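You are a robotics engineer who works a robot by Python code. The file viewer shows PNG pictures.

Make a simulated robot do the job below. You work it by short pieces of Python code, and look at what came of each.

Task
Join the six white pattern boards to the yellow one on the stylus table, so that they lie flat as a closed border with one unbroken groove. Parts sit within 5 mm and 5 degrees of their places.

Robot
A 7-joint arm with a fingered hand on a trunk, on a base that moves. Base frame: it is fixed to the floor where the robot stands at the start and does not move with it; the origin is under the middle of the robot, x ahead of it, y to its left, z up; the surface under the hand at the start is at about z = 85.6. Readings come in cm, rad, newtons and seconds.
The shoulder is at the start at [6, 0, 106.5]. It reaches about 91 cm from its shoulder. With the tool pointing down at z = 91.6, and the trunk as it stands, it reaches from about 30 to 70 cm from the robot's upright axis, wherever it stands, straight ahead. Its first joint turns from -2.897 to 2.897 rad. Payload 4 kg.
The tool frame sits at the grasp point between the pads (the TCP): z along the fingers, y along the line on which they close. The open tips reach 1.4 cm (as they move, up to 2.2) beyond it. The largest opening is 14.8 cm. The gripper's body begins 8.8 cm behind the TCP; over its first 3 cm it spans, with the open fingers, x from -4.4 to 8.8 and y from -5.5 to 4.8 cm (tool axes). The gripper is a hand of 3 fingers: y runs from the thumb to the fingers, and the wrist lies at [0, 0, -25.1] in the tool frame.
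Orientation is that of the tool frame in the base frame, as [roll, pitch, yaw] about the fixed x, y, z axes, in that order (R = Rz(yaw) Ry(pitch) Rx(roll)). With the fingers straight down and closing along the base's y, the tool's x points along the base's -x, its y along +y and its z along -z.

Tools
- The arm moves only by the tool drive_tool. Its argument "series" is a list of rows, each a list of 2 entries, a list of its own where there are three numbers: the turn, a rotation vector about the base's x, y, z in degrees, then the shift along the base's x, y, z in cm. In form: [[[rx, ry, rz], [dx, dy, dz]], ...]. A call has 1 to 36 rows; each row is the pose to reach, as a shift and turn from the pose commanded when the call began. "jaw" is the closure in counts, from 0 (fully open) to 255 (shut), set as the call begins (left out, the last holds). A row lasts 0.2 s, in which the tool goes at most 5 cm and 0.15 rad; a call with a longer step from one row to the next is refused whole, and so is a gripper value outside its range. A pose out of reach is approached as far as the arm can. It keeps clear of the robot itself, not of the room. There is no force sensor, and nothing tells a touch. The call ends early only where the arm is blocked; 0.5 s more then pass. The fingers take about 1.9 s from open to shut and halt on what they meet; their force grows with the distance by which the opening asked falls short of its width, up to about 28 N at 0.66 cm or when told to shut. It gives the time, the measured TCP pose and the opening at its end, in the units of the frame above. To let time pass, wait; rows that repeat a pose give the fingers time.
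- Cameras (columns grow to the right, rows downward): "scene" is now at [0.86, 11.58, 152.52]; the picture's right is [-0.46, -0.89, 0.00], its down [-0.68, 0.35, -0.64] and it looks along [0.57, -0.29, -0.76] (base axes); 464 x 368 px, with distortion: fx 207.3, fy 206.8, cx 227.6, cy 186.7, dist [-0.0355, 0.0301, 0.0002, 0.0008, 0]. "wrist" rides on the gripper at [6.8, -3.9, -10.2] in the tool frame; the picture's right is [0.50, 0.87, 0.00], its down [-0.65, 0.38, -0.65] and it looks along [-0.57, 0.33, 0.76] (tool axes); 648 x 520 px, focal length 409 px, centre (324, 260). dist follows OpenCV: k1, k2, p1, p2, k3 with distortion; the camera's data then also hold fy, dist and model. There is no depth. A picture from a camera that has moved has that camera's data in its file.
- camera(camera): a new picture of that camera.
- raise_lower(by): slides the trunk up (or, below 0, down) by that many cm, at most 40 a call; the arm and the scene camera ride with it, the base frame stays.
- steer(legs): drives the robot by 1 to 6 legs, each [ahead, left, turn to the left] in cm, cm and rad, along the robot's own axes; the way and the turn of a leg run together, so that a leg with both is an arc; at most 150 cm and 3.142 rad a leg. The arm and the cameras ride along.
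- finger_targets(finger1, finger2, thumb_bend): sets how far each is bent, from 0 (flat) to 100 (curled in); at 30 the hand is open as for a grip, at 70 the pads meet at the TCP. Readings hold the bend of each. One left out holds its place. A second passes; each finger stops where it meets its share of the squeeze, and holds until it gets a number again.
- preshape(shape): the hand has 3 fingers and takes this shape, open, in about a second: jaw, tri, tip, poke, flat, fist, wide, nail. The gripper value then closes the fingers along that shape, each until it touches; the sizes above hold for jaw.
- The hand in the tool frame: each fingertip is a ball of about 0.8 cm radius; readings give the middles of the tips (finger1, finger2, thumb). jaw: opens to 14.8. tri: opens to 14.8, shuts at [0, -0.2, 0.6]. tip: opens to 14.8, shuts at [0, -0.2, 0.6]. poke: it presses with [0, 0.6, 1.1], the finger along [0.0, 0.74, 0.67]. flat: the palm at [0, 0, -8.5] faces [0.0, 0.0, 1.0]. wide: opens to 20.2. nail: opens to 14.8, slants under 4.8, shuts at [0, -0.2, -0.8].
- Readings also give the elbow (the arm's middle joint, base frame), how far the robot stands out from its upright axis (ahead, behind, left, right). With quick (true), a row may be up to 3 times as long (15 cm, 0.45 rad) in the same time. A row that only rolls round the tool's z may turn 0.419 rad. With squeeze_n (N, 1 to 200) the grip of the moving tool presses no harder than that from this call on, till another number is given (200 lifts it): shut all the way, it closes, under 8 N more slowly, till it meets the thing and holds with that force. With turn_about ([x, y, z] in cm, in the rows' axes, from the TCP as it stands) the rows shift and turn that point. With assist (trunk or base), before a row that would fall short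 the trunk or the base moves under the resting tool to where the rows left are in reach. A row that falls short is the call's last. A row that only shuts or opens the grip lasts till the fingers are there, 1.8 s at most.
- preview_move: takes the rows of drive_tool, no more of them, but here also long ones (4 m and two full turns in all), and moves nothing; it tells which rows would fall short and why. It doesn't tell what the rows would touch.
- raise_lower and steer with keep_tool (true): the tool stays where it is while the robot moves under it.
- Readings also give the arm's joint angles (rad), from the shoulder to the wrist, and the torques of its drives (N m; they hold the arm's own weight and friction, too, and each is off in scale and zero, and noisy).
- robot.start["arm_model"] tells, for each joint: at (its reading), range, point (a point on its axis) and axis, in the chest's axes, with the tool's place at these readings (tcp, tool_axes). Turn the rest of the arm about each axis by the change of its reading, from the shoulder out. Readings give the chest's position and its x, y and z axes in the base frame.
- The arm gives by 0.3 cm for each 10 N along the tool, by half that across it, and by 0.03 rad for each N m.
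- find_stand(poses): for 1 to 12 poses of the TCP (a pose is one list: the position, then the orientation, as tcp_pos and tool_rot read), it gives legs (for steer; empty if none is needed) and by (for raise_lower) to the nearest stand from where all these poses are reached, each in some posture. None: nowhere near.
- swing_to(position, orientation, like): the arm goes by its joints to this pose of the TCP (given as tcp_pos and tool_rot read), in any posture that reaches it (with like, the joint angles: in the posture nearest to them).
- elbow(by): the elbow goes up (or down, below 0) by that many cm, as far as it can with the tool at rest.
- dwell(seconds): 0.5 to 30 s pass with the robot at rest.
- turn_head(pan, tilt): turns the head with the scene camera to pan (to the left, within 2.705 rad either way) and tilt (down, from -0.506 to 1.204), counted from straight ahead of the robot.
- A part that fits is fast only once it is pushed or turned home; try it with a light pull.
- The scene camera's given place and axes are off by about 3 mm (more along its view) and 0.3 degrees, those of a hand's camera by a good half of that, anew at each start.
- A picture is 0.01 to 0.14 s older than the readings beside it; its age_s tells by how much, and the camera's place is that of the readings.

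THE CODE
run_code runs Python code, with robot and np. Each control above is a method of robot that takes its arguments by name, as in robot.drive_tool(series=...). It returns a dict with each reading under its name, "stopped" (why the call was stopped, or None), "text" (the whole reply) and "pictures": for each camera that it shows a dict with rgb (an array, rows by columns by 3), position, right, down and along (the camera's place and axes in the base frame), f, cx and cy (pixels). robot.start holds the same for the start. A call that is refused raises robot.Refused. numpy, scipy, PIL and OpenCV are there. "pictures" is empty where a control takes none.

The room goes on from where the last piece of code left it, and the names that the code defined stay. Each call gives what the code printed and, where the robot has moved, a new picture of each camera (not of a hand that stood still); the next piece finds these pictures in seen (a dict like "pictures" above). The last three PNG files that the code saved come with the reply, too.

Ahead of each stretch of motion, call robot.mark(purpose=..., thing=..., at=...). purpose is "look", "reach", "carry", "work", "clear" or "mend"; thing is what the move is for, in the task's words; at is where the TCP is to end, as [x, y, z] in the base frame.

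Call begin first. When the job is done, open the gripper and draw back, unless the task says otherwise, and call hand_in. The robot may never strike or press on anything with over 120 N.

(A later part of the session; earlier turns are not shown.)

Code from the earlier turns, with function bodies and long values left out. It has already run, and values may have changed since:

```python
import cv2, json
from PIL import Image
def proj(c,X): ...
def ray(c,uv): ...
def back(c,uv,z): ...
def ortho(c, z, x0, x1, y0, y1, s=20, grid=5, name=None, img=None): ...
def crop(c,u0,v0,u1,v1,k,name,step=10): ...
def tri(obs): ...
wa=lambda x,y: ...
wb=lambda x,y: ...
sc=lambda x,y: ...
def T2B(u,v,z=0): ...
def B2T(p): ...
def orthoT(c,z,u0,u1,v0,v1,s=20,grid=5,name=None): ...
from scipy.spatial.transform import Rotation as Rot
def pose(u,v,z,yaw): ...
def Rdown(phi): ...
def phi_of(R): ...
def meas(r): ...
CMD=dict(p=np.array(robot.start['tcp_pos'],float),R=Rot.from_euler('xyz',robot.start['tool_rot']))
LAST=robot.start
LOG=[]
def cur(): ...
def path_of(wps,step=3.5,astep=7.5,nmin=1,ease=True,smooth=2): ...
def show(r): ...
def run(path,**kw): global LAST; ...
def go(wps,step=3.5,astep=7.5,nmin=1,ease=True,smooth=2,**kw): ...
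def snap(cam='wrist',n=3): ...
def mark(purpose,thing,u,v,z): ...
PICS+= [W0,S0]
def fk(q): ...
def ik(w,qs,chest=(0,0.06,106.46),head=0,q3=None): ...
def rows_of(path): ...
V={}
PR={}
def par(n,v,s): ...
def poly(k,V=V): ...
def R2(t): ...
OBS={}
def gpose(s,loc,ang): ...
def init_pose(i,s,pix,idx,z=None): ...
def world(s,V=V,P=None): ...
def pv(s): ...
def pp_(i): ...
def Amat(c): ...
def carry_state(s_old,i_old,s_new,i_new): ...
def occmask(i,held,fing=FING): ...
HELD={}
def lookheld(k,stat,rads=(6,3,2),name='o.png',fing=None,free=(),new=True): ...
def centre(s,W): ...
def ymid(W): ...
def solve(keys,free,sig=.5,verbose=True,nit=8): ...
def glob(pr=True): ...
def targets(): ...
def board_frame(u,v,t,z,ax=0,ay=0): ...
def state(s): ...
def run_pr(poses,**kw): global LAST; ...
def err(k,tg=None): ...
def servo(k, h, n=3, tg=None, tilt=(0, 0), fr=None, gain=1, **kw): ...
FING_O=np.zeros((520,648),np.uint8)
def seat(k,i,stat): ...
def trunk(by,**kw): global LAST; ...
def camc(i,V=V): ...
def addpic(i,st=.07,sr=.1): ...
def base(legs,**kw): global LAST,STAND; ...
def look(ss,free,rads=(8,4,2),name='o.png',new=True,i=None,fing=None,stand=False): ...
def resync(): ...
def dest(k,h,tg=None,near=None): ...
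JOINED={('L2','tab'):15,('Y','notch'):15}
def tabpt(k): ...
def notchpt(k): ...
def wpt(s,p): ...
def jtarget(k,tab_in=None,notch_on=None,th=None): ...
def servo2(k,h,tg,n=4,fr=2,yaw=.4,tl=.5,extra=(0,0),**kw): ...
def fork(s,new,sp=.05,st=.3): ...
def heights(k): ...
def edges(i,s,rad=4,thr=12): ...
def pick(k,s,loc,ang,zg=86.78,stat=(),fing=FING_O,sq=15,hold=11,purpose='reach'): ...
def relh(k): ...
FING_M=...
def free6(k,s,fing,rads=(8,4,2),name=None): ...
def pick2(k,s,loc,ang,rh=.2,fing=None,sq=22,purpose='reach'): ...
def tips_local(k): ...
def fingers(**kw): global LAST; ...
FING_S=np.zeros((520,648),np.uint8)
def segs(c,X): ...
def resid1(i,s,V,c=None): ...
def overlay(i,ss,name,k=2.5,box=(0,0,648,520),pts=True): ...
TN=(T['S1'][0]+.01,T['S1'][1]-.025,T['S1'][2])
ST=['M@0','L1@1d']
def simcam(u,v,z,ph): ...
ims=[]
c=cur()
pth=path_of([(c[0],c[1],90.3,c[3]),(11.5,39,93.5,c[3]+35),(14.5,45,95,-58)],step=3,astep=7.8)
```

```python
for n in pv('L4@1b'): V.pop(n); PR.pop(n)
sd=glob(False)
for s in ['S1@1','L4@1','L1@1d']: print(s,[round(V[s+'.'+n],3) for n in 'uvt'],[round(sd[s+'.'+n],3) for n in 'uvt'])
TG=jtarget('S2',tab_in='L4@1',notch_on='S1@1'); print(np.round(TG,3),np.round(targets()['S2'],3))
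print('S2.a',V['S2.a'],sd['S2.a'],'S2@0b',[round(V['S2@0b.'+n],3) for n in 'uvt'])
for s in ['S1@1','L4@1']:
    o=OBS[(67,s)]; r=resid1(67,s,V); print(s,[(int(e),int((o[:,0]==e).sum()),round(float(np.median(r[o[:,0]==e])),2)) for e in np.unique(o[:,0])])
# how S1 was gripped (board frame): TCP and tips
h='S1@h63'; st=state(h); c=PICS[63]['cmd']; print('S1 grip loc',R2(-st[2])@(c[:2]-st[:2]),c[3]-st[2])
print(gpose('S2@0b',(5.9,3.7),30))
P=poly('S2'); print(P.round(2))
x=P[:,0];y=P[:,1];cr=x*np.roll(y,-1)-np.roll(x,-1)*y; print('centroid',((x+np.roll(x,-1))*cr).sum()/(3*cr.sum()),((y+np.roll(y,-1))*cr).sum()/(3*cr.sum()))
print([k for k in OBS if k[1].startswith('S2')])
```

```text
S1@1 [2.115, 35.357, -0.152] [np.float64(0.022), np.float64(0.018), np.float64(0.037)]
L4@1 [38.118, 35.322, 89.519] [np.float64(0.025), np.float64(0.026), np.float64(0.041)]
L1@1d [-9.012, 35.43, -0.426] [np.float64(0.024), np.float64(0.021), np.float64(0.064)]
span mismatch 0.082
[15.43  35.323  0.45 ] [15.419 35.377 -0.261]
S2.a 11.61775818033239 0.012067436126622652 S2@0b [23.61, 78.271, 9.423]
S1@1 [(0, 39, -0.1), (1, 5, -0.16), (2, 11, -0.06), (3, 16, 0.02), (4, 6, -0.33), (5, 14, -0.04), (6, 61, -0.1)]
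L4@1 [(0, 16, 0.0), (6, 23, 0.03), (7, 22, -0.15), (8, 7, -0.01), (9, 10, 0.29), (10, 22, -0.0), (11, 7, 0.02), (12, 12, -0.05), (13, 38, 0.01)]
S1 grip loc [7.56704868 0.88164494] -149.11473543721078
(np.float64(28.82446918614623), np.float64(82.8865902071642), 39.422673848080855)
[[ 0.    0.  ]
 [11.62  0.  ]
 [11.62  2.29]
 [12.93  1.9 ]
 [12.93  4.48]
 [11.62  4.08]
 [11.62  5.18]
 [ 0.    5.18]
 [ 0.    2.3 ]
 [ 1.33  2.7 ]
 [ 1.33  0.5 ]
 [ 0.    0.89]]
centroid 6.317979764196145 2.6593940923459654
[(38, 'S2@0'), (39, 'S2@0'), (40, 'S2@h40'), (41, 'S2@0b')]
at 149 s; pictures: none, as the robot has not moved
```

```python
for j in (36,37,38,39,54,55,56,57,58,59):
    c,r=LOG[j]; print(j,np.round(c,2),meas(r).round(2),r['tool_rot'],r['opening'],r['bend'],r['fingertips'],r['joint torques'])
for i in (38,39,40,55,56,57,58,59):
    print(i,np.round(PICS[i]['cmd'],2),PICS[i]['read']['tcp_pos'],PICS[i]['read']['opening'],[ (s,np.round(state(s),2)) for (j,s) in OBS if j==i and '@h' in s],np.round([V.get(f'p{i}t{j}',0) for j in range(3)],2))
Image.fromarray(np.vstack([np.hstack([PICS[39]['rgb'],PICS[40]['rgb']]),np.hstack([PICS[57]['rgb'],PICS[58]['rgb']])])).save('o.png')
```

```text
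36 [28.83 83.05 88.8  41.53] [28.86 83.04 88.96 41.33] [-3.141, -0.009, 1.395] 10.99 [40.0, 40.0, 41.0] [[5.44, 3.21, 0.56], [-5.47, 3.27, 0.59], [0.03, -6.36, 0.62]] [-0.32, -26.42, 0.0, -7.05, 0.01, 0.06, 0.06]
37 [28.72 83.26 86.82 41.53] [28.6  83.21 86.74 41.33] [-3.141, -0.008, 1.395] 10.99 [40.0, 40.0, 41.0] [[5.44, 3.21, 0.56], [-5.47, 3.27, 0.59], [0.03, -6.36, 0.62]] [0.05, -26.34, 0.05, -6.91, 0.03, 0.04, -0.04]
38 [28.72 83.26 86.82 41.53] [28.61 83.22 86.73 41.33] [3.14, -0.008, 1.395] 6.87 [52.0, 54.0, 49.0] [[3.49, 2.0, 0.63], [-3.11, 1.85, 0.73], [0.04, -4.72, 0.63]] [-0.07, -26.56, -0.04, -6.85, 0.04, 0.09, 0.02]
39 [30.22 76.26 93.5  37.53] [30.19 76.2  93.56 37.55] [3.135, -0.002, 1.329] 2.56 [63.0, 67.0, 61.0] [[1.77, 1.12, 0.66], [-1.22, 0.66, 0.52], [-0.05, -2.38, 0.65]] [-0.65, -22.44, -0.13, -6.94, -0.01, 0.16, 0.08]
54 [-5.01 71.75 86.49 35.07] [-4.94 71.82 86.61 35.37] [3.138, -0.003, 1.291] 9.94 [42.0, 42.0, 44.0] [[5.15, 2.99, 0.62], [-5.16, 2.94, 0.62], [-0.08, -5.86, 0.56]] [-0.14, -25.68, -0.34, -6.75, 0.03, 0.05, 0.04]
55 [-5.01 71.75 86.49 35.07] [-5.13 71.81 86.74 35.37] [3.136, -0.005, 1.291] 6.79 [60.0, 51.0, 46.0] [[2.07, 1.39, 0.75], [-3.71, 2.11, 0.55], [-0.05, -5.37, 0.65]] [0.64, -25.24, -0.43, -6.11, -0.07, 0.13, 0.01]
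56 [-5.01 71.75 86.62 35.07] [-5.05 71.62 86.69 35.37] [3.136, -0.005, 1.291] 6.84 [51.0, 52.0, 46.0] [[3.53, 2.33, 0.84], [-3.58, 2.08, 0.57], [0.0, -5.28, 0.59]] [-0.34, -24.95, -0.65, -7.31, -0.02, 0.14, 0.06]
57 [-5.01 71.75 86.67 35.07] [-5.11 71.73 86.76 35.43] [3.136, -0.003, 1.292] 9.23 [45.0, 45.0, 45.0] [[4.63, 2.72, 0.65], [-4.59, 2.74, 0.65], [0.08, -5.35, 0.52]] [-0.15, -25.5, -0.41, -6.94, 0.03, 0.12, 0.03]
58 [-5.01 71.75 86.67 35.07] [-5.1  71.72 86.72 35.43] [3.138, -0.003, 1.292] 6.2 [59.0, 59.0, 50.0] [[2.45, 1.92, 0.46], [-2.53, 1.86, 0.46], [0.01, -4.36, 0.7]] [0.05, -26.51, -0.32, -7.07, 0.06, 0.01, -0.01]
59 [-5.01 71.75 89.77 35.07] [-5.13 71.53 89.89 35.43] [3.136, -0.003, 1.292] 6.13 [60.0, 59.0, 49.0] [[2.29, 1.64, 0.64], [-2.54, 1.61, 0.43], [0.0, -4.58, 0.59]] [-0.12, -25.22, -0.31, -7.8, 0.05, 0.19, 0.02]
38 [26.3 81.3 94.  42. ] [66.02, -54.25, 94.14] 10.99 [] [ 0.1   0.   -0.04]
39 [28.83 83.05 88.8  41.53] [66.78, -57.17, 88.96] 10.99 [] [-0.1  -0.    0.03]
40 [28.72 83.26 86.82 41.53] [67.04, -57.0, 86.73] 6.87 [('S2@h40', array([23.74, 78.21, 11.45, 86.31,  0.11, -0.22]))] [ 0. -0.  0.]
55 [-5.01 71.75 86.49 35.07] [68.73, -21.43, 86.74] 6.79 [('S1@h55', array([ 2.2800e+00,  7.2410e+01, -1.7974e+02,  8.6360e+01,  7.0000e-02,
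        5.2000e-01]))] [ 0.  0. -0.]
56 [-5.01 71.75 86.62 35.07] [68.4, -21.36, 87.18] 5.77 [('S1@h56', array([ 2.1500e+00,  7.3590e+01, -1.7619e+02,  8.6360e+01, -1.5000e-01,
       -3.1000e+00]))] [-0.01  0.    0.01]
57 [-5.01 71.75 86.67 35.07] [68.65, -21.41, 86.76] 9.23 [('S1@h57', array([ 1.8600e+00,  7.3940e+01, -1.7586e+02,  8.6310e+01,  1.0000e-02,
       -1.0000e-02]))] [-0. -0.  0.]
58 [-5.01 71.75 86.67 35.07] [68.64, -21.42, 86.72] 6.2 [('S1@h58', array([ 2.2200e+00,  7.3650e+01, -1.7597e+02,  8.6350e+01, -3.0000e-02,
       -1.4500e+00]))] [ 0.  0. -0.]
59 [-5.01 71.75 89.77 35.07] [68.47, -21.32, 89.89] 6.13 [('S1@h59', array([   2.34,   73.47, -174.65,   89.53,    0.19,   -1.3 ]))] [ 0. -0.  0.]
at 149 s; pictures: o.png
```

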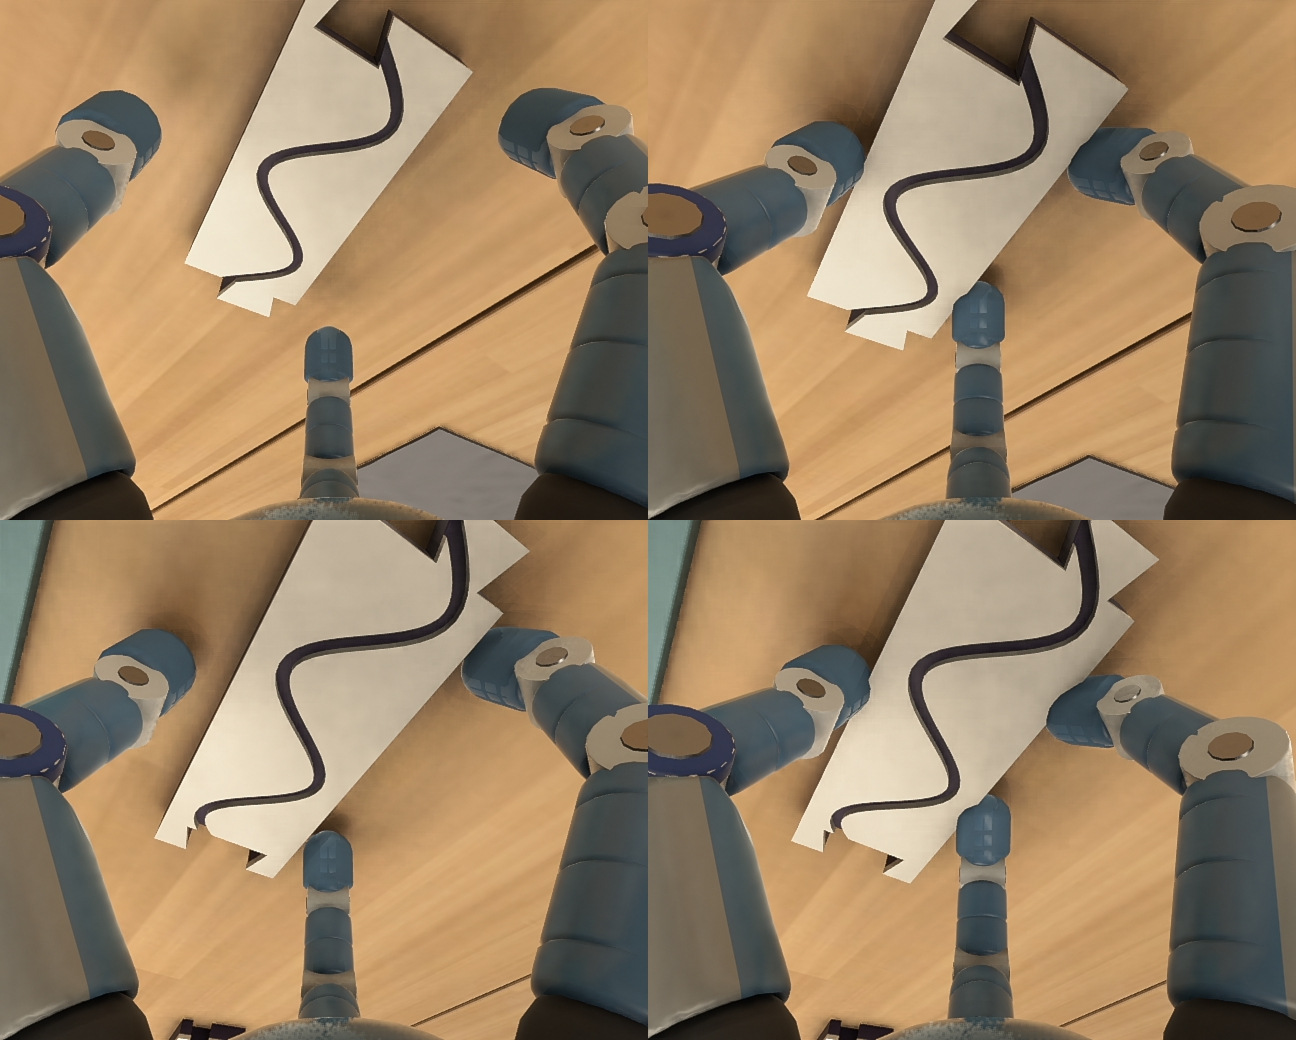

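```python
for j in (38,39,58): print(j,LOG[j][1]['text'][:900],'\n')
def tl(i,s):
    r=PICS[i]['read']; R=Rot.from_euler('xyz',r['tool_rot']); X=np.array(r['tcp_pos'])+R.apply(r['fingertips']); o,Rb=board_frame(*state(s)); return (Rb.inv().apply(X-o)+[3,3,0]).round(2)
for i,s in [(40,'S2@h40'),(55,'S1@h55'),(58,'S1@h58'),(59,'S1@h59')]: print(i,tl(i,s).tolist())
a=cv2.resize(PICS[40]['rgb'][90:360,90:560],None,fx=3,fy=3,interpolation=cv2.INTER_CUBIC); b=cv2.resize(PICS[58]['rgb'][90:360,90:560],None,fx=3,fy=3,interpolation=cv2.INTER_CUBIC)
Image.fromarray(np.vstack([a,b])).save('o.png')
```

```text
38 clock: 84.4
tcp_pos: [67.04, -57.0, 86.73]
tool_rot: [3.14, -0.008, 1.395]
opening: 6.87
shape: jaw
bend: [52.0, 54.0, 49.0]
fingertips: [[3.49, 2.0, 0.63], [-3.11, 1.85, 0.73], [0.04, -4.72, 0.63]]
joint angles: [0.635, 1.232, 0.014, 0.808, -0.005, 1.103, -0.449]
joint torques: [-0.07, -26.56, -0.04, -6.85, 0.04, 0.09, 0.02]
elbow: [42.17, -39.68, 123.45]
joints allow a turn about the tool's z of: [3.665, -2.793]
trunk travel left (down, up): [-59.1, -0.1]
robot x, y, heading: [9.46, -19.91, 0.003]
stands out: [62.9, 32.6, 31.9, 44.3]
chest position: [9.56, -20.14, 115.56]
chest axes: [[1.0, 0.0046, -0.0001], [-0.0046, 1.0, 0.0001], [0.0001, -0.0001, 1.0]]
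head pan, tilt: [-0.473, 0.871] 

39 clock: 86.3
tcp_pos: [59.93, -55.91, 93.56]
tool_rot: [3.135, -0.002, 1.329]
opening: 2.56
shape: jaw
bend: [63.0, 67.0, 61.0]
fingertips: [[1.77, 1.12, 0.66], [-1.22, 0.66, 0.52], [-0.05, -2.38, 0.65]]
joint angles: [0.686, 0.88, 0.0, 1.299, 0.009, 0.958, -0.447]
joint torques: [-0.65, -22.44, -0.13, -6.94, -0.01, 0.16, 0.08]
elbow: [37.62, -37.85, 134.13]
joints allow a turn about the tool's z of: [4.014, -2.967]
trunk travel left (down, up): [-59.1, -0.1]
robot x, y, heading: [9.46, -19.91, 0.003]
stands out: [55.7, 32.6, 31.9, 41.7]
chest position: [9.57, -20.15, 115.56]
chest axes: [[1.0, 0.0046, -0.0002], [-0.0046, 1.0, 0.0001], [0.0002, -0.0001, 1.0]]
head pan, tilt: [-0.473, 0.871] 

58 clock: 131.9
tcp_pos: [68.64, -21.42, 86.72]
tool_rot: [3.138, -0.003, 1.292]
opening: 6.2
shape: jaw
bend: [59.0, 59.0, 50.0]
fingertips: [[2.45, 1.92, 0.46], [-2.53, 1.86, 0.46], [0.01, -4.36, 0.7]]
joint angles: [0.264, 1.183, -0.066, 0.915, 0.075, 1.04, -0.045]
joint torques: [0.05, -26.51, -0.32, -7.07, 0.06, 0.01, -0.01]
elbow: [39.98, -12.27, 124.85]
joints allow a turn about the tool's z of: [3.316, -3.316]
trunk travel left (down, up): [-59.1, -0.1]
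robot x, y, heading: [2.88, -3.56, -0.0]
stands out: [71.7, 31.3, 30.8, 30.5]
chest position: [2.83, -3.54, 115.55]
chest axes: [[1.0, 0.001, -0.0002], [-0.001, 1.0, 0.0], [0.0002, 0.0, 1.0]]
head pan, tilt: [-0.473, 0.871] 

40 [[2.27, 5.95, -0.16], [8.87, 5.79, -0.33], [5.71, -0.78, -0.24]]
55 [[9.6, -0.64, -0.33], [3.9, -1.87, -0.13], [6.88, 5.91, -0.33]]
58 [[9.94, -0.45, -0.16], [4.96, -0.51, -0.18], [7.35, 5.77, -0.28]]
59 [[9.91, -0.39, -0.37], [5.08, -0.37, -0.16], [7.61, 5.82, -0.21]]
at 149 s; pictures: o.png
```

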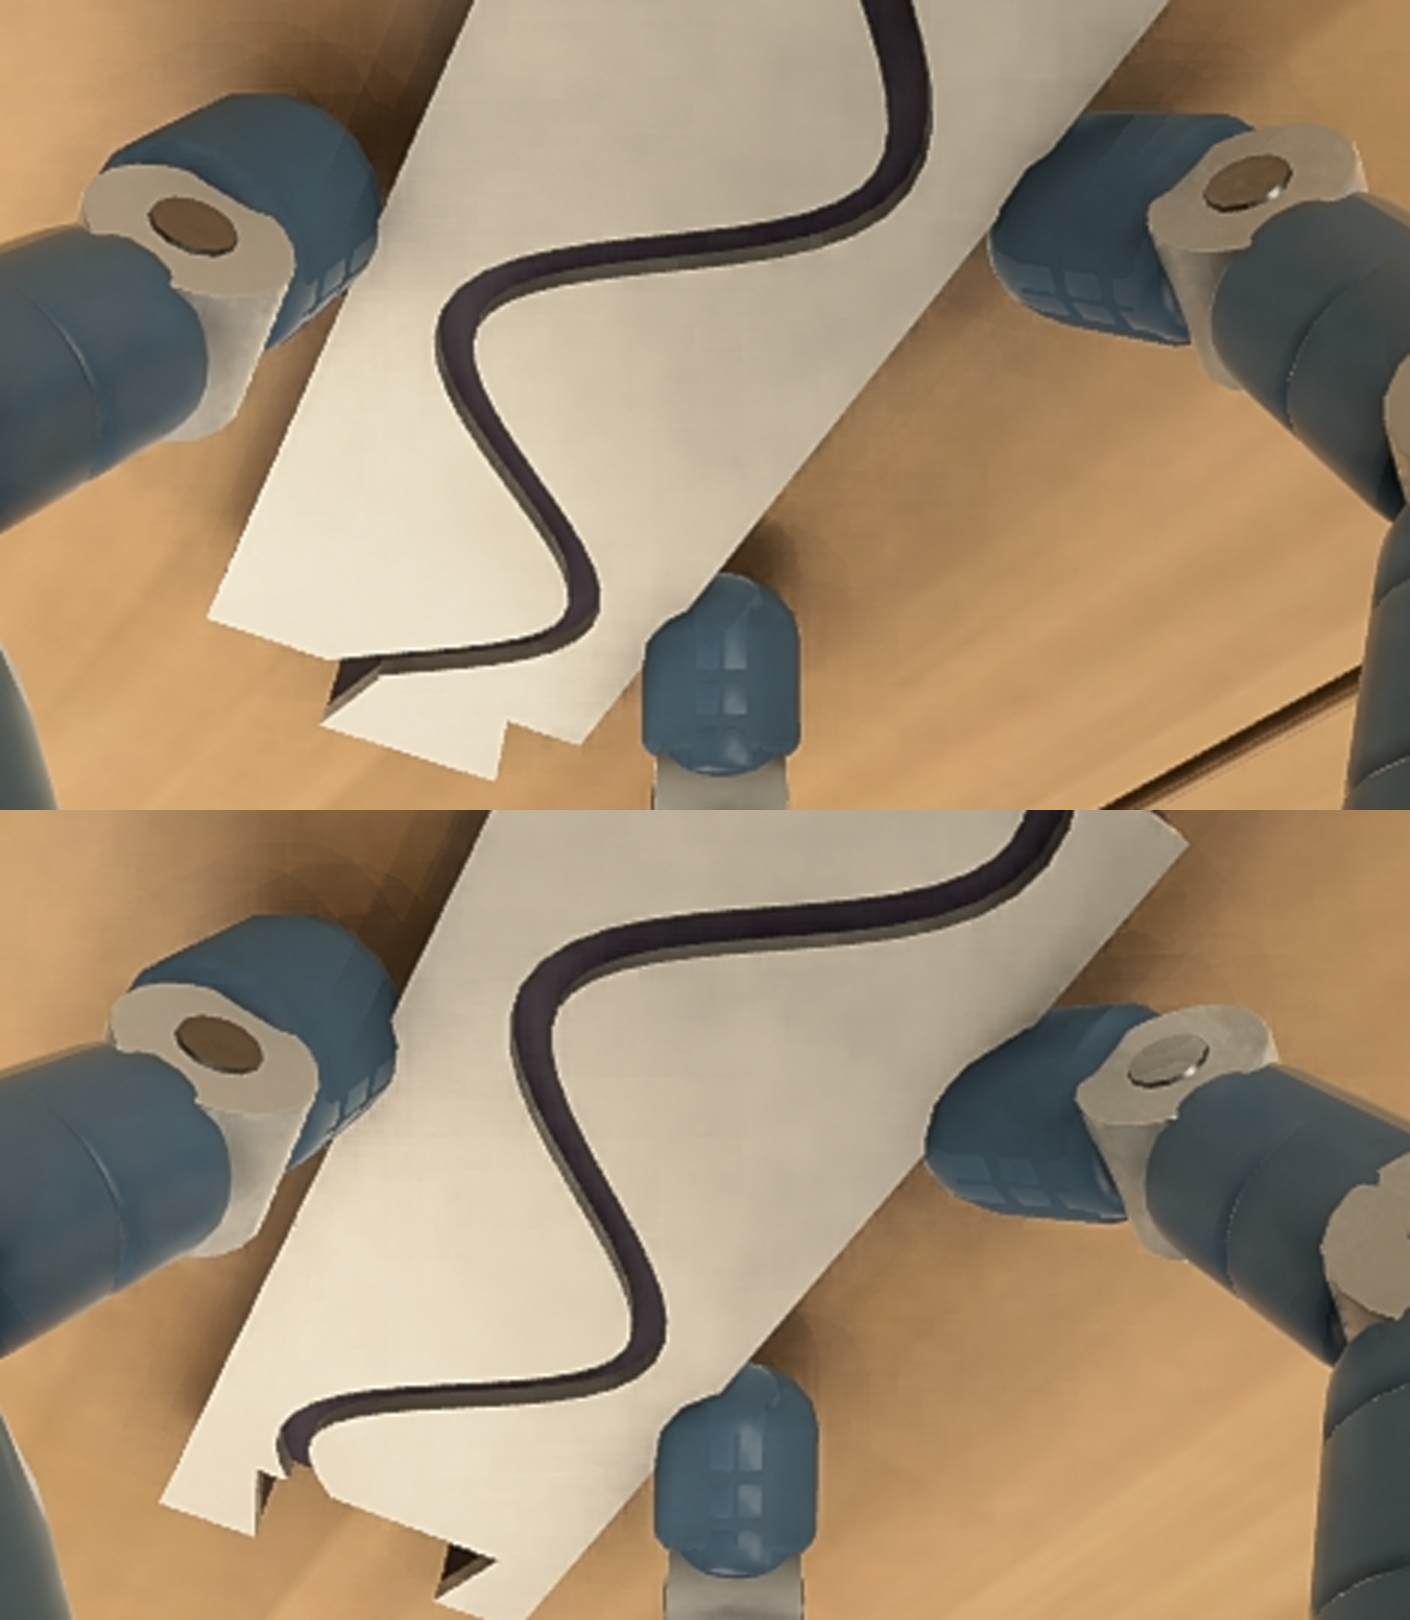

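```python
LOC=(6.1,3.66); u,v,ph=gpose('S2@0b',LOC,30)
mark('reach','white straight board',u,v,86.7)
dB=np.array([9.57,-20.15])-np.array(LAST['chest position'][:2]); dT=B2T(np.r_[dB,0]); print(dB,dT)
pth=path_of([(u-dT[0]-.6,v-dT[1]-1.2,93.5,ph)],step=3.5,astep=7.8)
pv_=robot.preview_move(series=rows_of(pth))['text']; print(pv_[:200])
if pv_.startswith('every row'):
    r=run(pth,jaw=92)
    r=base([[float(dB[0]),float(dB[1]),0]]); resync()
    i=look(['S2@0b'],[],rads=(14,8,4,2),fing=FING_M,stand=True)
```

```text
[  6.76 -16.61] [12.99827004 12.3545407 ]
every row is in reach
fingertips at the last pose, as now bent (base frame): [[62.9, -35.2, 93.0], [60.8, -45.1, 92.9], [53.1, -38.3, 92.9]]
stopped None | t 152.5 | meas [15.31 69.21 93.55 39.49] cmd [15.43 69.33 93.5  39.42] | rot [3.138, -0.006, 1.363] | open 9.35 [44.0, 45.0, 45.0] 
 tips [[4.82, 2.8, 0.62], [-4.65, 2.7, 0.63], [0.04, -5.58, 0.59]] 
 q [0.588, 1.042, -0.079, 0.981, 0.082, 1.122, -0.454] tau [0.56, -25.06, -0.21, -7.26, 0.01, 0.14, 0.01] 
 elbow [34.43, -21.13, 129.39] chest [2.84, -3.55, 115.55] base [2.88, -3.56, -0.0] trunk [-59.1, -0.1] out [62.2, 31.3, 30.8, 43.8]
stopped None | t 154.4 | meas [27.63 81.73 93.63 39.9 ] cmd [27.95 81.71 93.43 39.82] | rot [3.137, -0.006, 1.37] | open 9.35 [44.0, 45.0, 45.0] 
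 tips [[4.82, 2.8, 0.62], [-4.65, 2.7, 0.63], [0.04, -5.58, 0.59]] 
 q [0.588, 1.04, -0.079, 0.986, 0.082, 1.117, -0.454] tau [-0.29, -24.44, -0.39, -6.86, 0.02, 0.01, 0.04] 
 elbow [41.16, -37.16, 129.38] chest [9.55, -20.12, 115.48] base [9.85, -20.52, 0.007] trunk [-59.1, -0.1] out [62.1, 32.6, 31.7, 43.8]
pic 68 wrist
68:S2@0b:293/0.06
p68t0=0.00 p68t1=0.00 p68t2=0.03 p68r0=-0.06 p68r1=-0.01 p68r2=-0.00 cs4_0=0.01 cs4_1=0.01 cs4_2=0.00
at 154 s; pictures: scene, wrist, o.png
```

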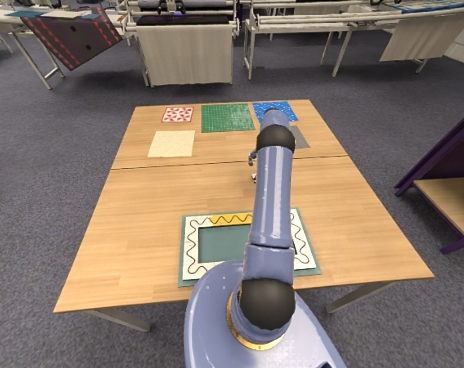

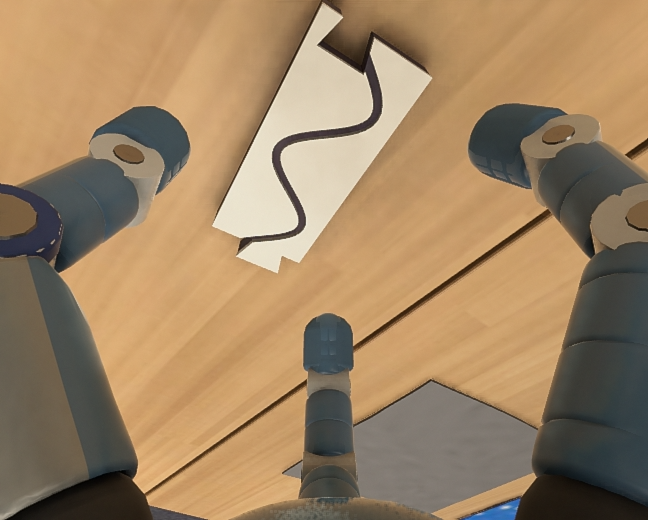

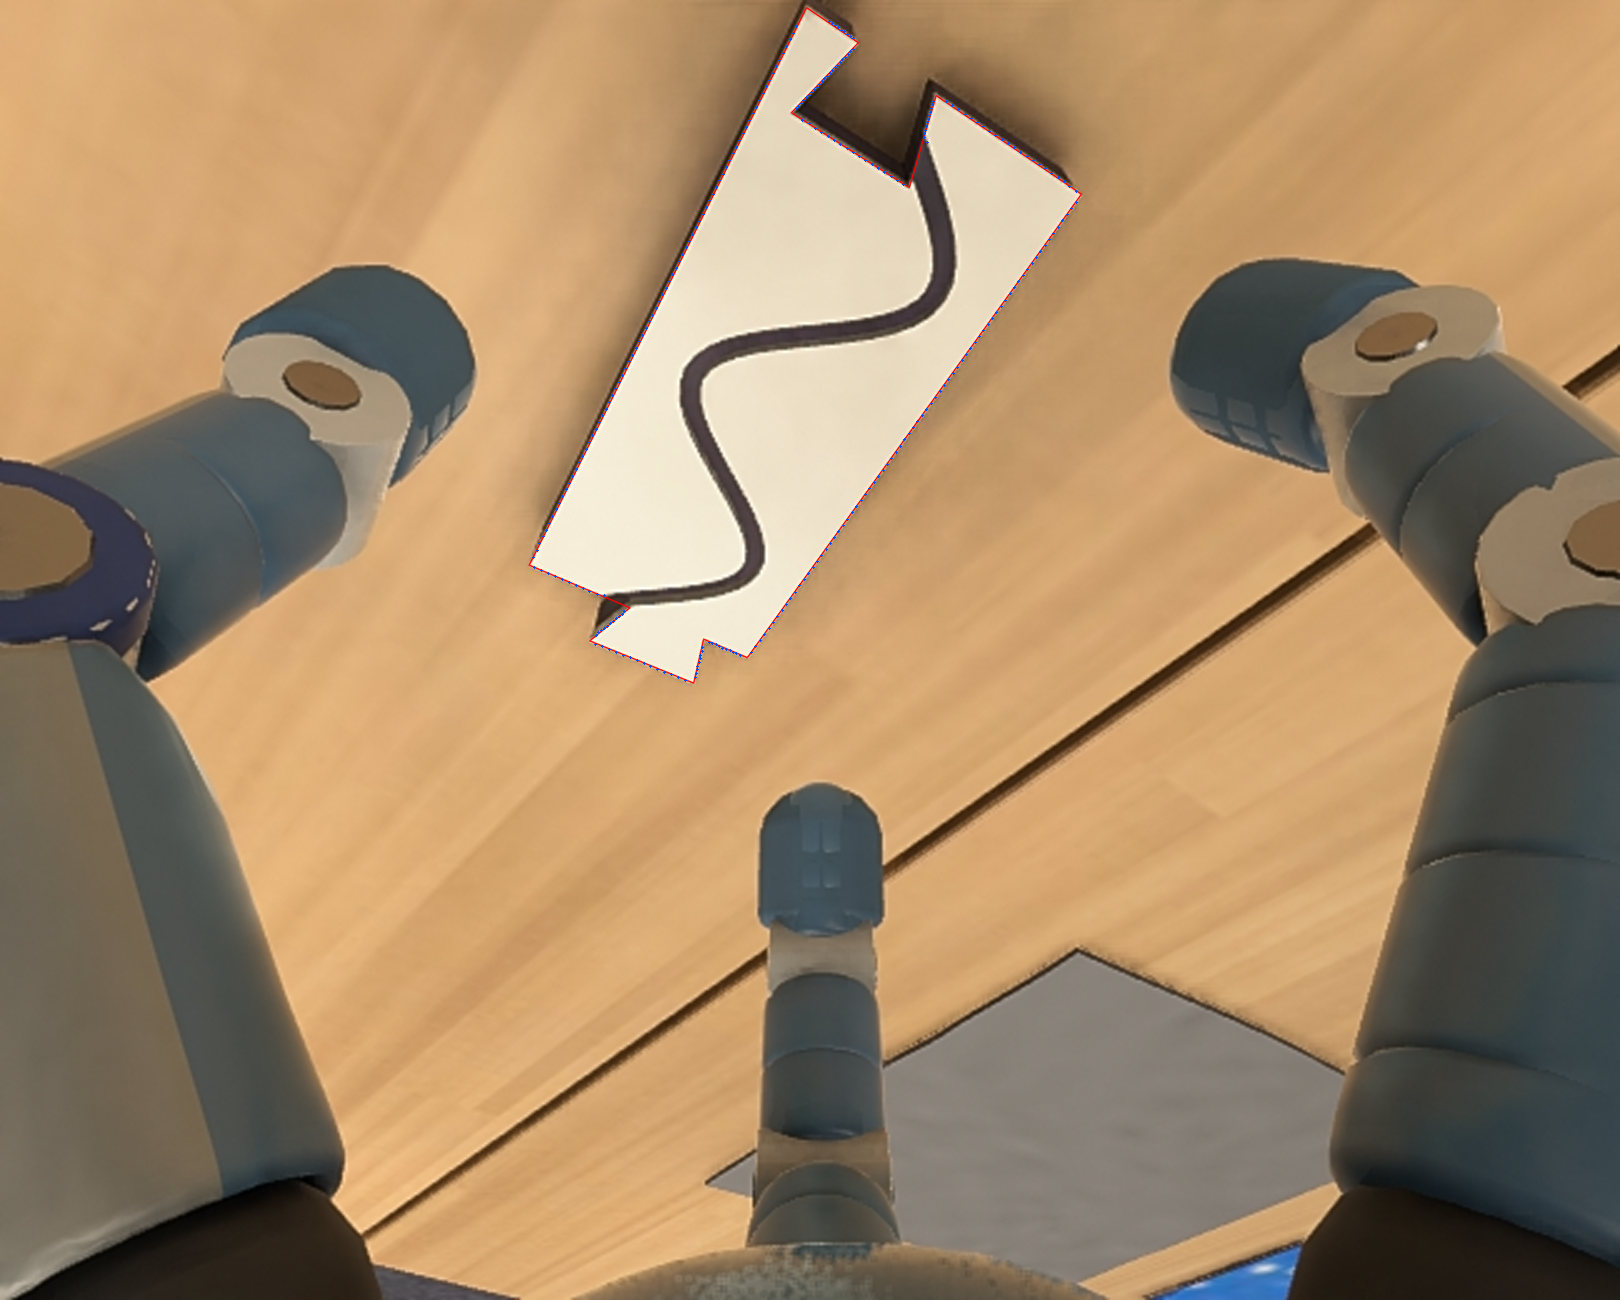

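```python
LOC=(6.1,3.85); u,v,ph=gpose('S2@0b',LOC,30)
r=go([(u,v,88.6,ph)],step=2,nmin=4)
h,i=free6('S2','S2@0b',FING_M)
ok=len(OBS[(i,h)])>150 and np.hypot(V[h+'.u']-V['S2@0b.u'],V[h+'.v']-V['S2@0b.v'])<.5 and np.median(abs(resid1(i,h,V)))<.3
print(ok,tips_local('S2'))
if ok:
    u,v,_=gpose(h,LOC,30); m=meas(LAST); c=cur()
    r=go([(c[0]+u-m[0],c[1]+v-m[1],c[2]-relh('S2')+.40,ph)],step=1,nmin=3)
    h,i=free6('S2',h,FING_M,name='o.png'); print(tips_local('S2'),'raw',LAST['tcp_pos'][2]-V[h+'.z'])
```

```text
stopped None | t 156.5 | meas [29.06 83.16 88.77 39.32] cmd [29.   83.07 88.6  39.42] | rot [3.138, -0.007, 1.36] | open 9.35 [44.0, 45.0, 45.0] 
 tips [[4.82, 2.8, 0.62], [-4.65, 2.7, 0.63], [0.04, -5.58, 0.59]] 
 q [0.613, 1.192, -0.077, 0.831, 0.086, 1.121, -0.459] tau [-0.14, -25.21, -0.4, -7.44, 0.02, 0.14, 0.03] 
 elbow [42.33, -38.85, 124.86] chest [9.54, -20.11, 115.48] base [9.84, -20.49, 0.007] trunk [-59.1, -0.1] out [62.9, 32.6, 31.7, 45.7]
pic 69 wrist
69:S2@h69:316/0.07
S2@h69.u=23.55(0.01) S2@h69.v=78.27(0.02) S2@h69.t=9.38(0.10) S2@h69.z=86.31(0.01) S2@h69.ax=0.00(0.05) S2@h69.ay=-0.01(0.05) p69t0=-0.00(0.00) p69t1=-0.00(0.00) p69t2=0.00(0.00) p69r0=0.01(0.06) p69r1=-0.05(0.08) p69r2=0.00(0.10)
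relh 2.4
True [[ 1.42  6.73  1.88]
 [10.89  6.62  1.8 ]
 [ 6.19 -1.65  1.85]]
stopped None | t 158.0 | meas [28.83 82.98 86.53 39.32] cmd [28.87 82.97 86.6  39.42] | rot [3.138, -0.007, 1.36] | open 9.35 [44.0, 45.0, 45.0] 
 tips [[4.82, 2.8, 0.62], [-4.65, 2.7, 0.63], [0.04, -5.58, 0.59]] 
 q [0.609, 1.225, -0.075, 0.833, 0.087, 1.087, -0.457] tau [-0.52, -25.43, -0.37, -7.42, 0.03, 0.19, 0.07] 
 elbow [42.54, -38.89, 123.83] chest [9.53, -20.1, 115.48] base [9.84, -20.49, 0.007] trunk [-59.1, -0.1] out [62.9, 32.6, 31.7, 45.5]
pic 70 wrist
70:S2@h70:358/0.07
S2@h70.u=23.59(0.01) S2@h70.v=78.38(0.01) S2@h70.t=9.38(0.10) S2@h70.z=86.25(0.01) S2@h70.ax=0.01(0.05) S2@h70.ay=-0.01(0.05) p70t0=-0.00(0.00) p70t1=0.00(0.00) p70t2=0.00(0.00) p70r0=0.02(0.06) p70r1=-0.06(0.07) p70r2=-0.00(0.10)
relh 0.22
[[ 1.1   6.49 -0.29]
 [10.57  6.38 -0.37]
 [ 5.87 -1.9  -0.33]] raw 0.28485361401968134
at 158 s; pictures: scene, wrist, o.png
```

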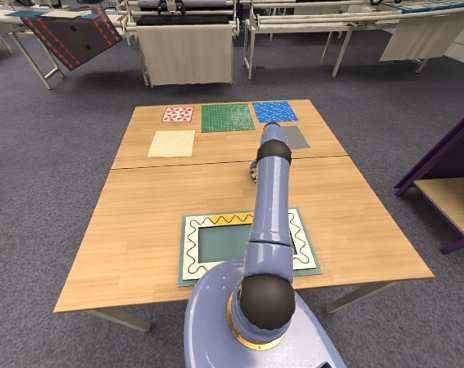

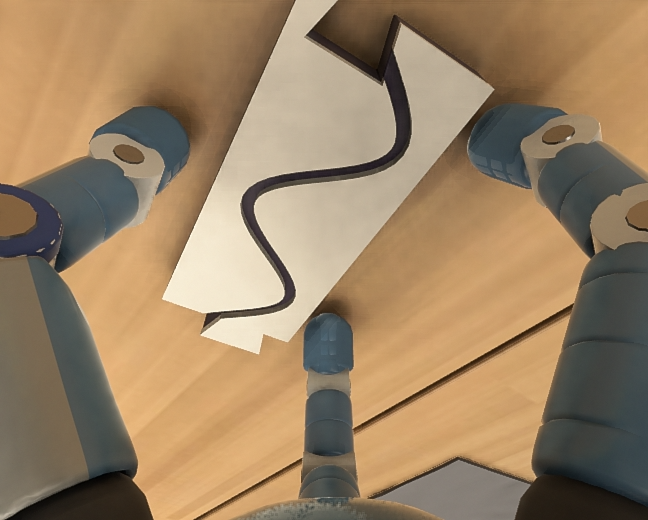

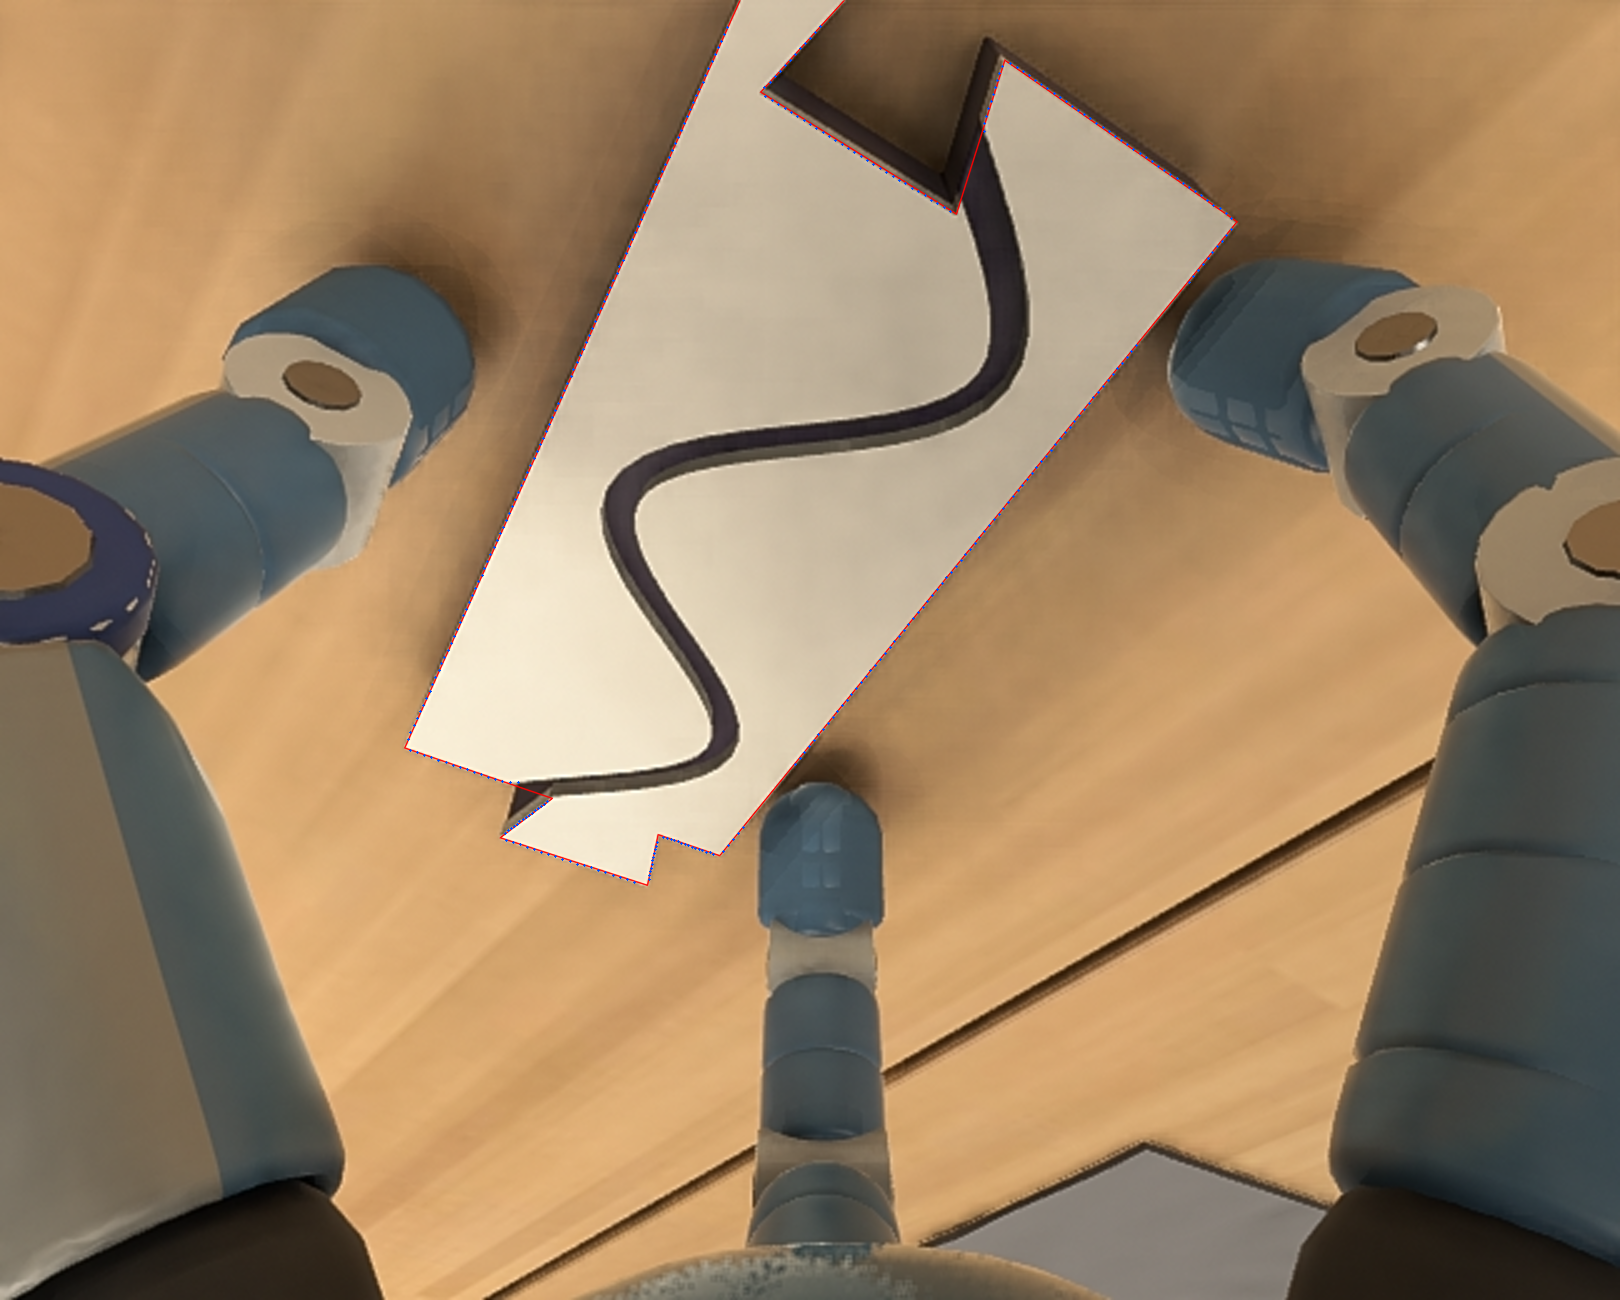

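```python
c=cur()+[0,0,.14,0]
r=run([c]*4,jaw=255,squeeze_n=15)
PR[HELD['S2'][0]+'.ax']=(0,.05)
lookheld('S2',[],rads=(12,6,2),fing=FING_S); print('relh',relh('S2'),tips_local('S2'))
```

```text
stopped None | t 159.2 | meas [28.91 82.95 86.76 39.32] cmd [28.87 82.97 86.74 39.42] | rot [3.138, -0.007, 1.36] | open 7.02 [51.0, 52.0, 51.0] 
 tips [[3.77, 2.2, 0.57], [-3.54, 2.13, 0.58], [0.12, -4.35, 0.66]] 
 q [0.609, 1.22, -0.075, 0.838, 0.087, 1.087, -0.457] tau [-0.16, -24.98, -0.33, -7.3, 0.01, 0.24, 0.01] 
 elbow [42.76, -38.83, 123.61] chest [9.54, -20.11, 115.48] base [9.84, -20.49, 0.007] trunk [-59.1, -0.1] out [62.6, 32.6, 31.7, 45.0]
pic 71 wrist
71:S2@h71:268/0.10
S2@h71.u=23.54(0.10) S2@h71.v=78.42(0.10) S2@h71.t=9.09(0.15) S2@h71.z=86.33(0.10) S2@h71.ax=-0.17(0.16) S2@h71.ay=-0.13(0.19) p71t0=-0.00(0.10) p71t1=0.00(0.10) p71t2=0.01(0.10) p71r0=-0.00(0.15) p71r1=-0.00(0.15) p71r2=0.00(0.15)
relh 0.37682149720457403 [[ 2.23  5.81 -0.1 ]
 [ 9.54  5.77 -0.14]
 [ 5.91 -0.72 -0.24]]
at 159 s; pictures: scene, wrist, o.png
```

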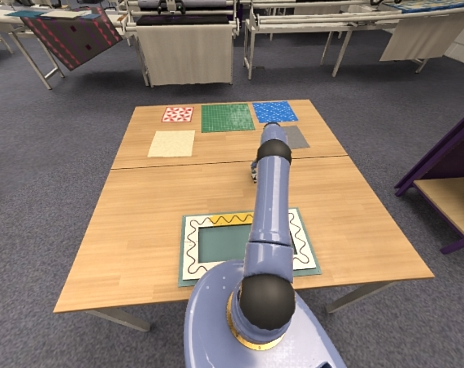

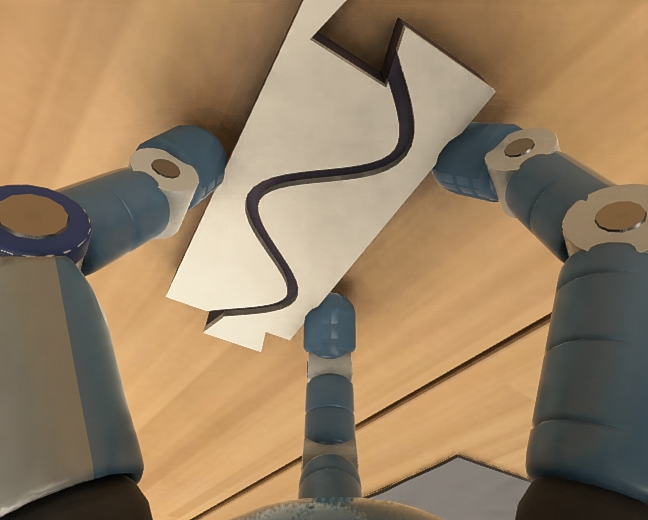

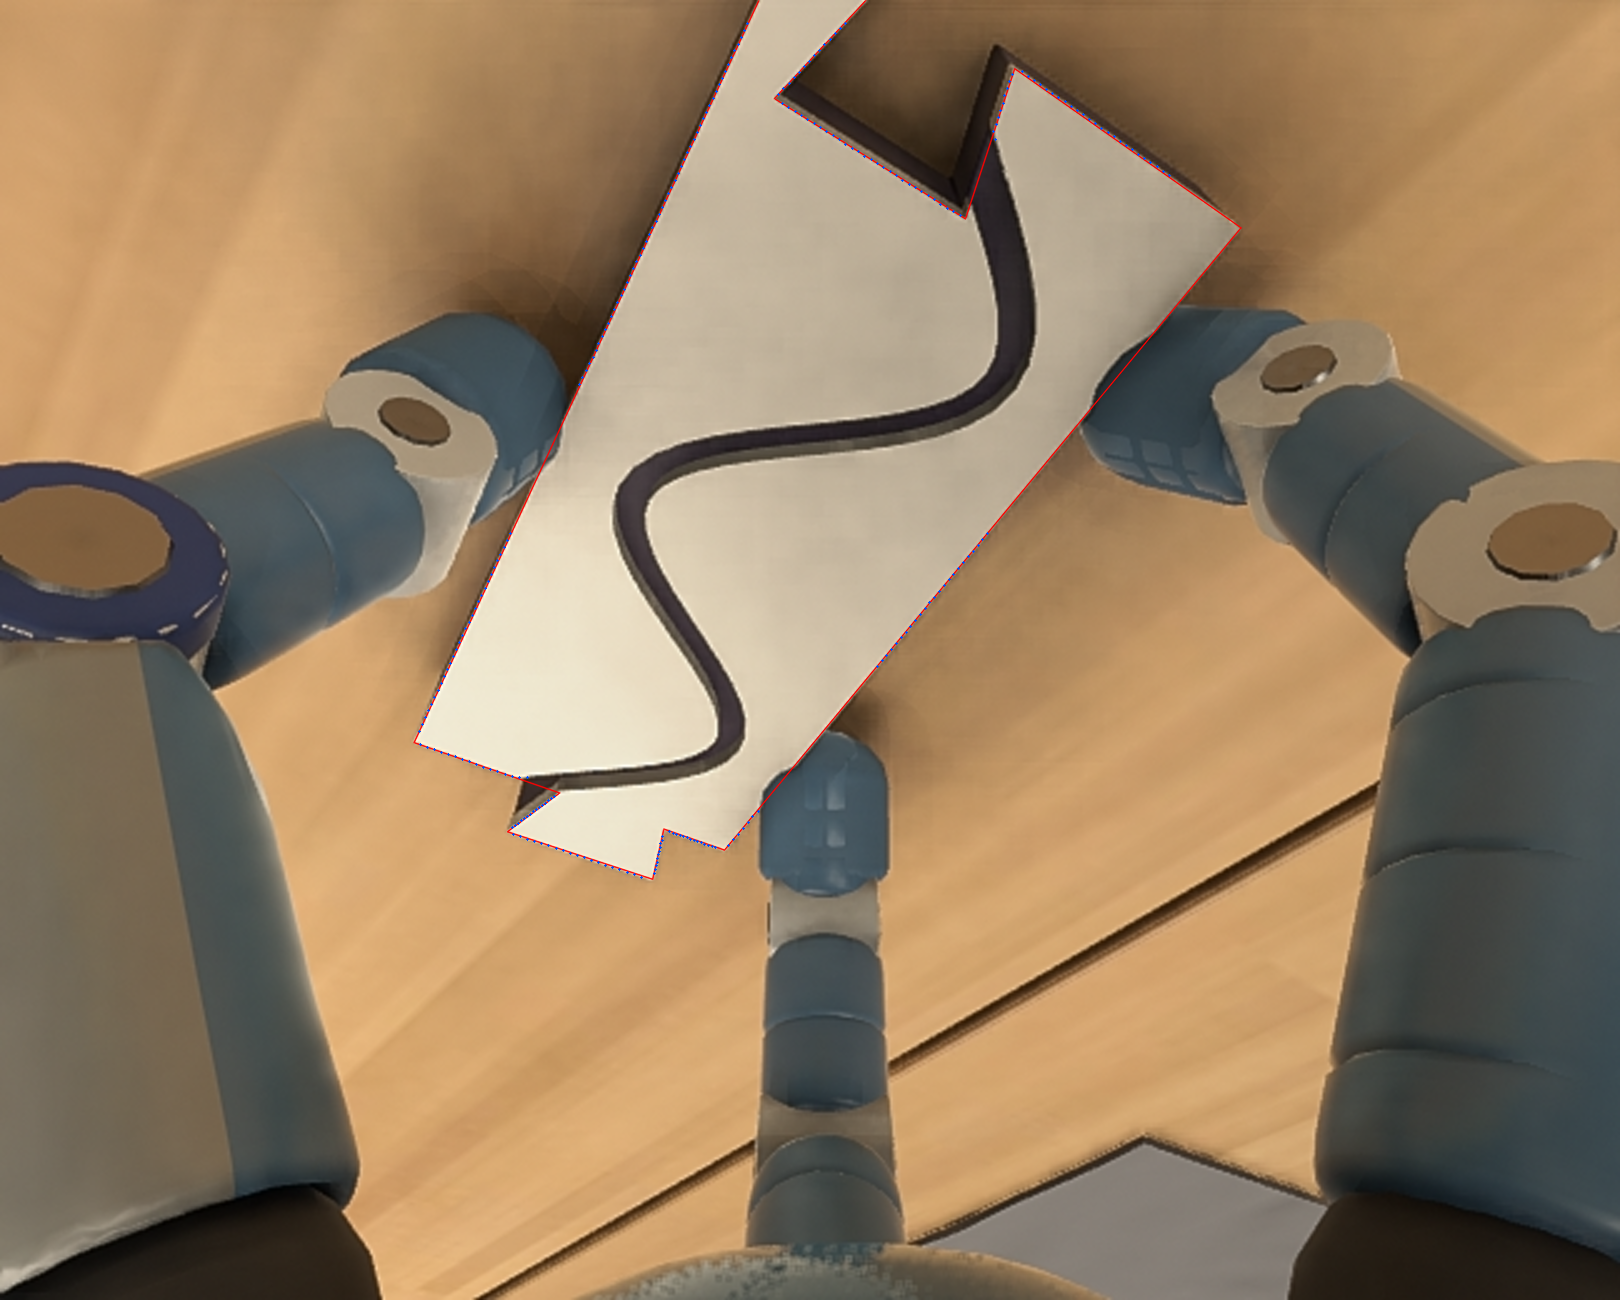

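```python
r=run([cur()]*4,jaw=255,squeeze_n=15)
lookheld('S2',[],rads=(8,4,2),fing=FING_S); print('relh',relh('S2'),tips_local('S2'))
```

```text
stopped None | t 160.5 | meas [28.81 83.   86.68 39.32] cmd [28.87 82.97 86.74 39.42] | rot [3.138, -0.007, 1.36] | open 6.22 [59.0, 58.0, 50.0] 
 tips [[2.5, 1.9, 0.38], [-2.49, 1.82, 0.41], [0.12, -4.35, 0.66]] 
 q [0.609, 1.222, -0.075, 0.838, 0.087, 1.086, -0.457] tau [0.0, -26.58, -0.41, -7.46, 0.01, 0.16, 0.04] 
 elbow [42.56, -38.97, 123.86] chest [9.54, -20.11, 115.48] base [9.84, -20.49, 0.007] trunk [-59.1, -0.1] out [62.4, 32.6, 31.7, 44.6]
pic 72 wrist
72:S2@h72:257/0.10
S2@h72.u=23.75(0.10) S2@h72.v=78.12(0.10) S2@h72.t=8.68(0.15) S2@h72.z=86.34(0.10) S2@h72.ax=0.07(0.16) S2@h72.ay=1.31(0.19) p72t0=0.00(0.10) p72t1=0.00(0.10) p72t2=-0.00(0.10) p72r0=0.01(0.15) p72r1=0.01(0.15) p72r2=0.00(0.15)
relh 0.278240101215232 [[ 3.22  5.92 -0.08]
 [ 8.21  5.9  -0.15]
 [ 5.67 -0.3  -0.26]]
at 160 s; pictures: scene, wrist, o.png
```

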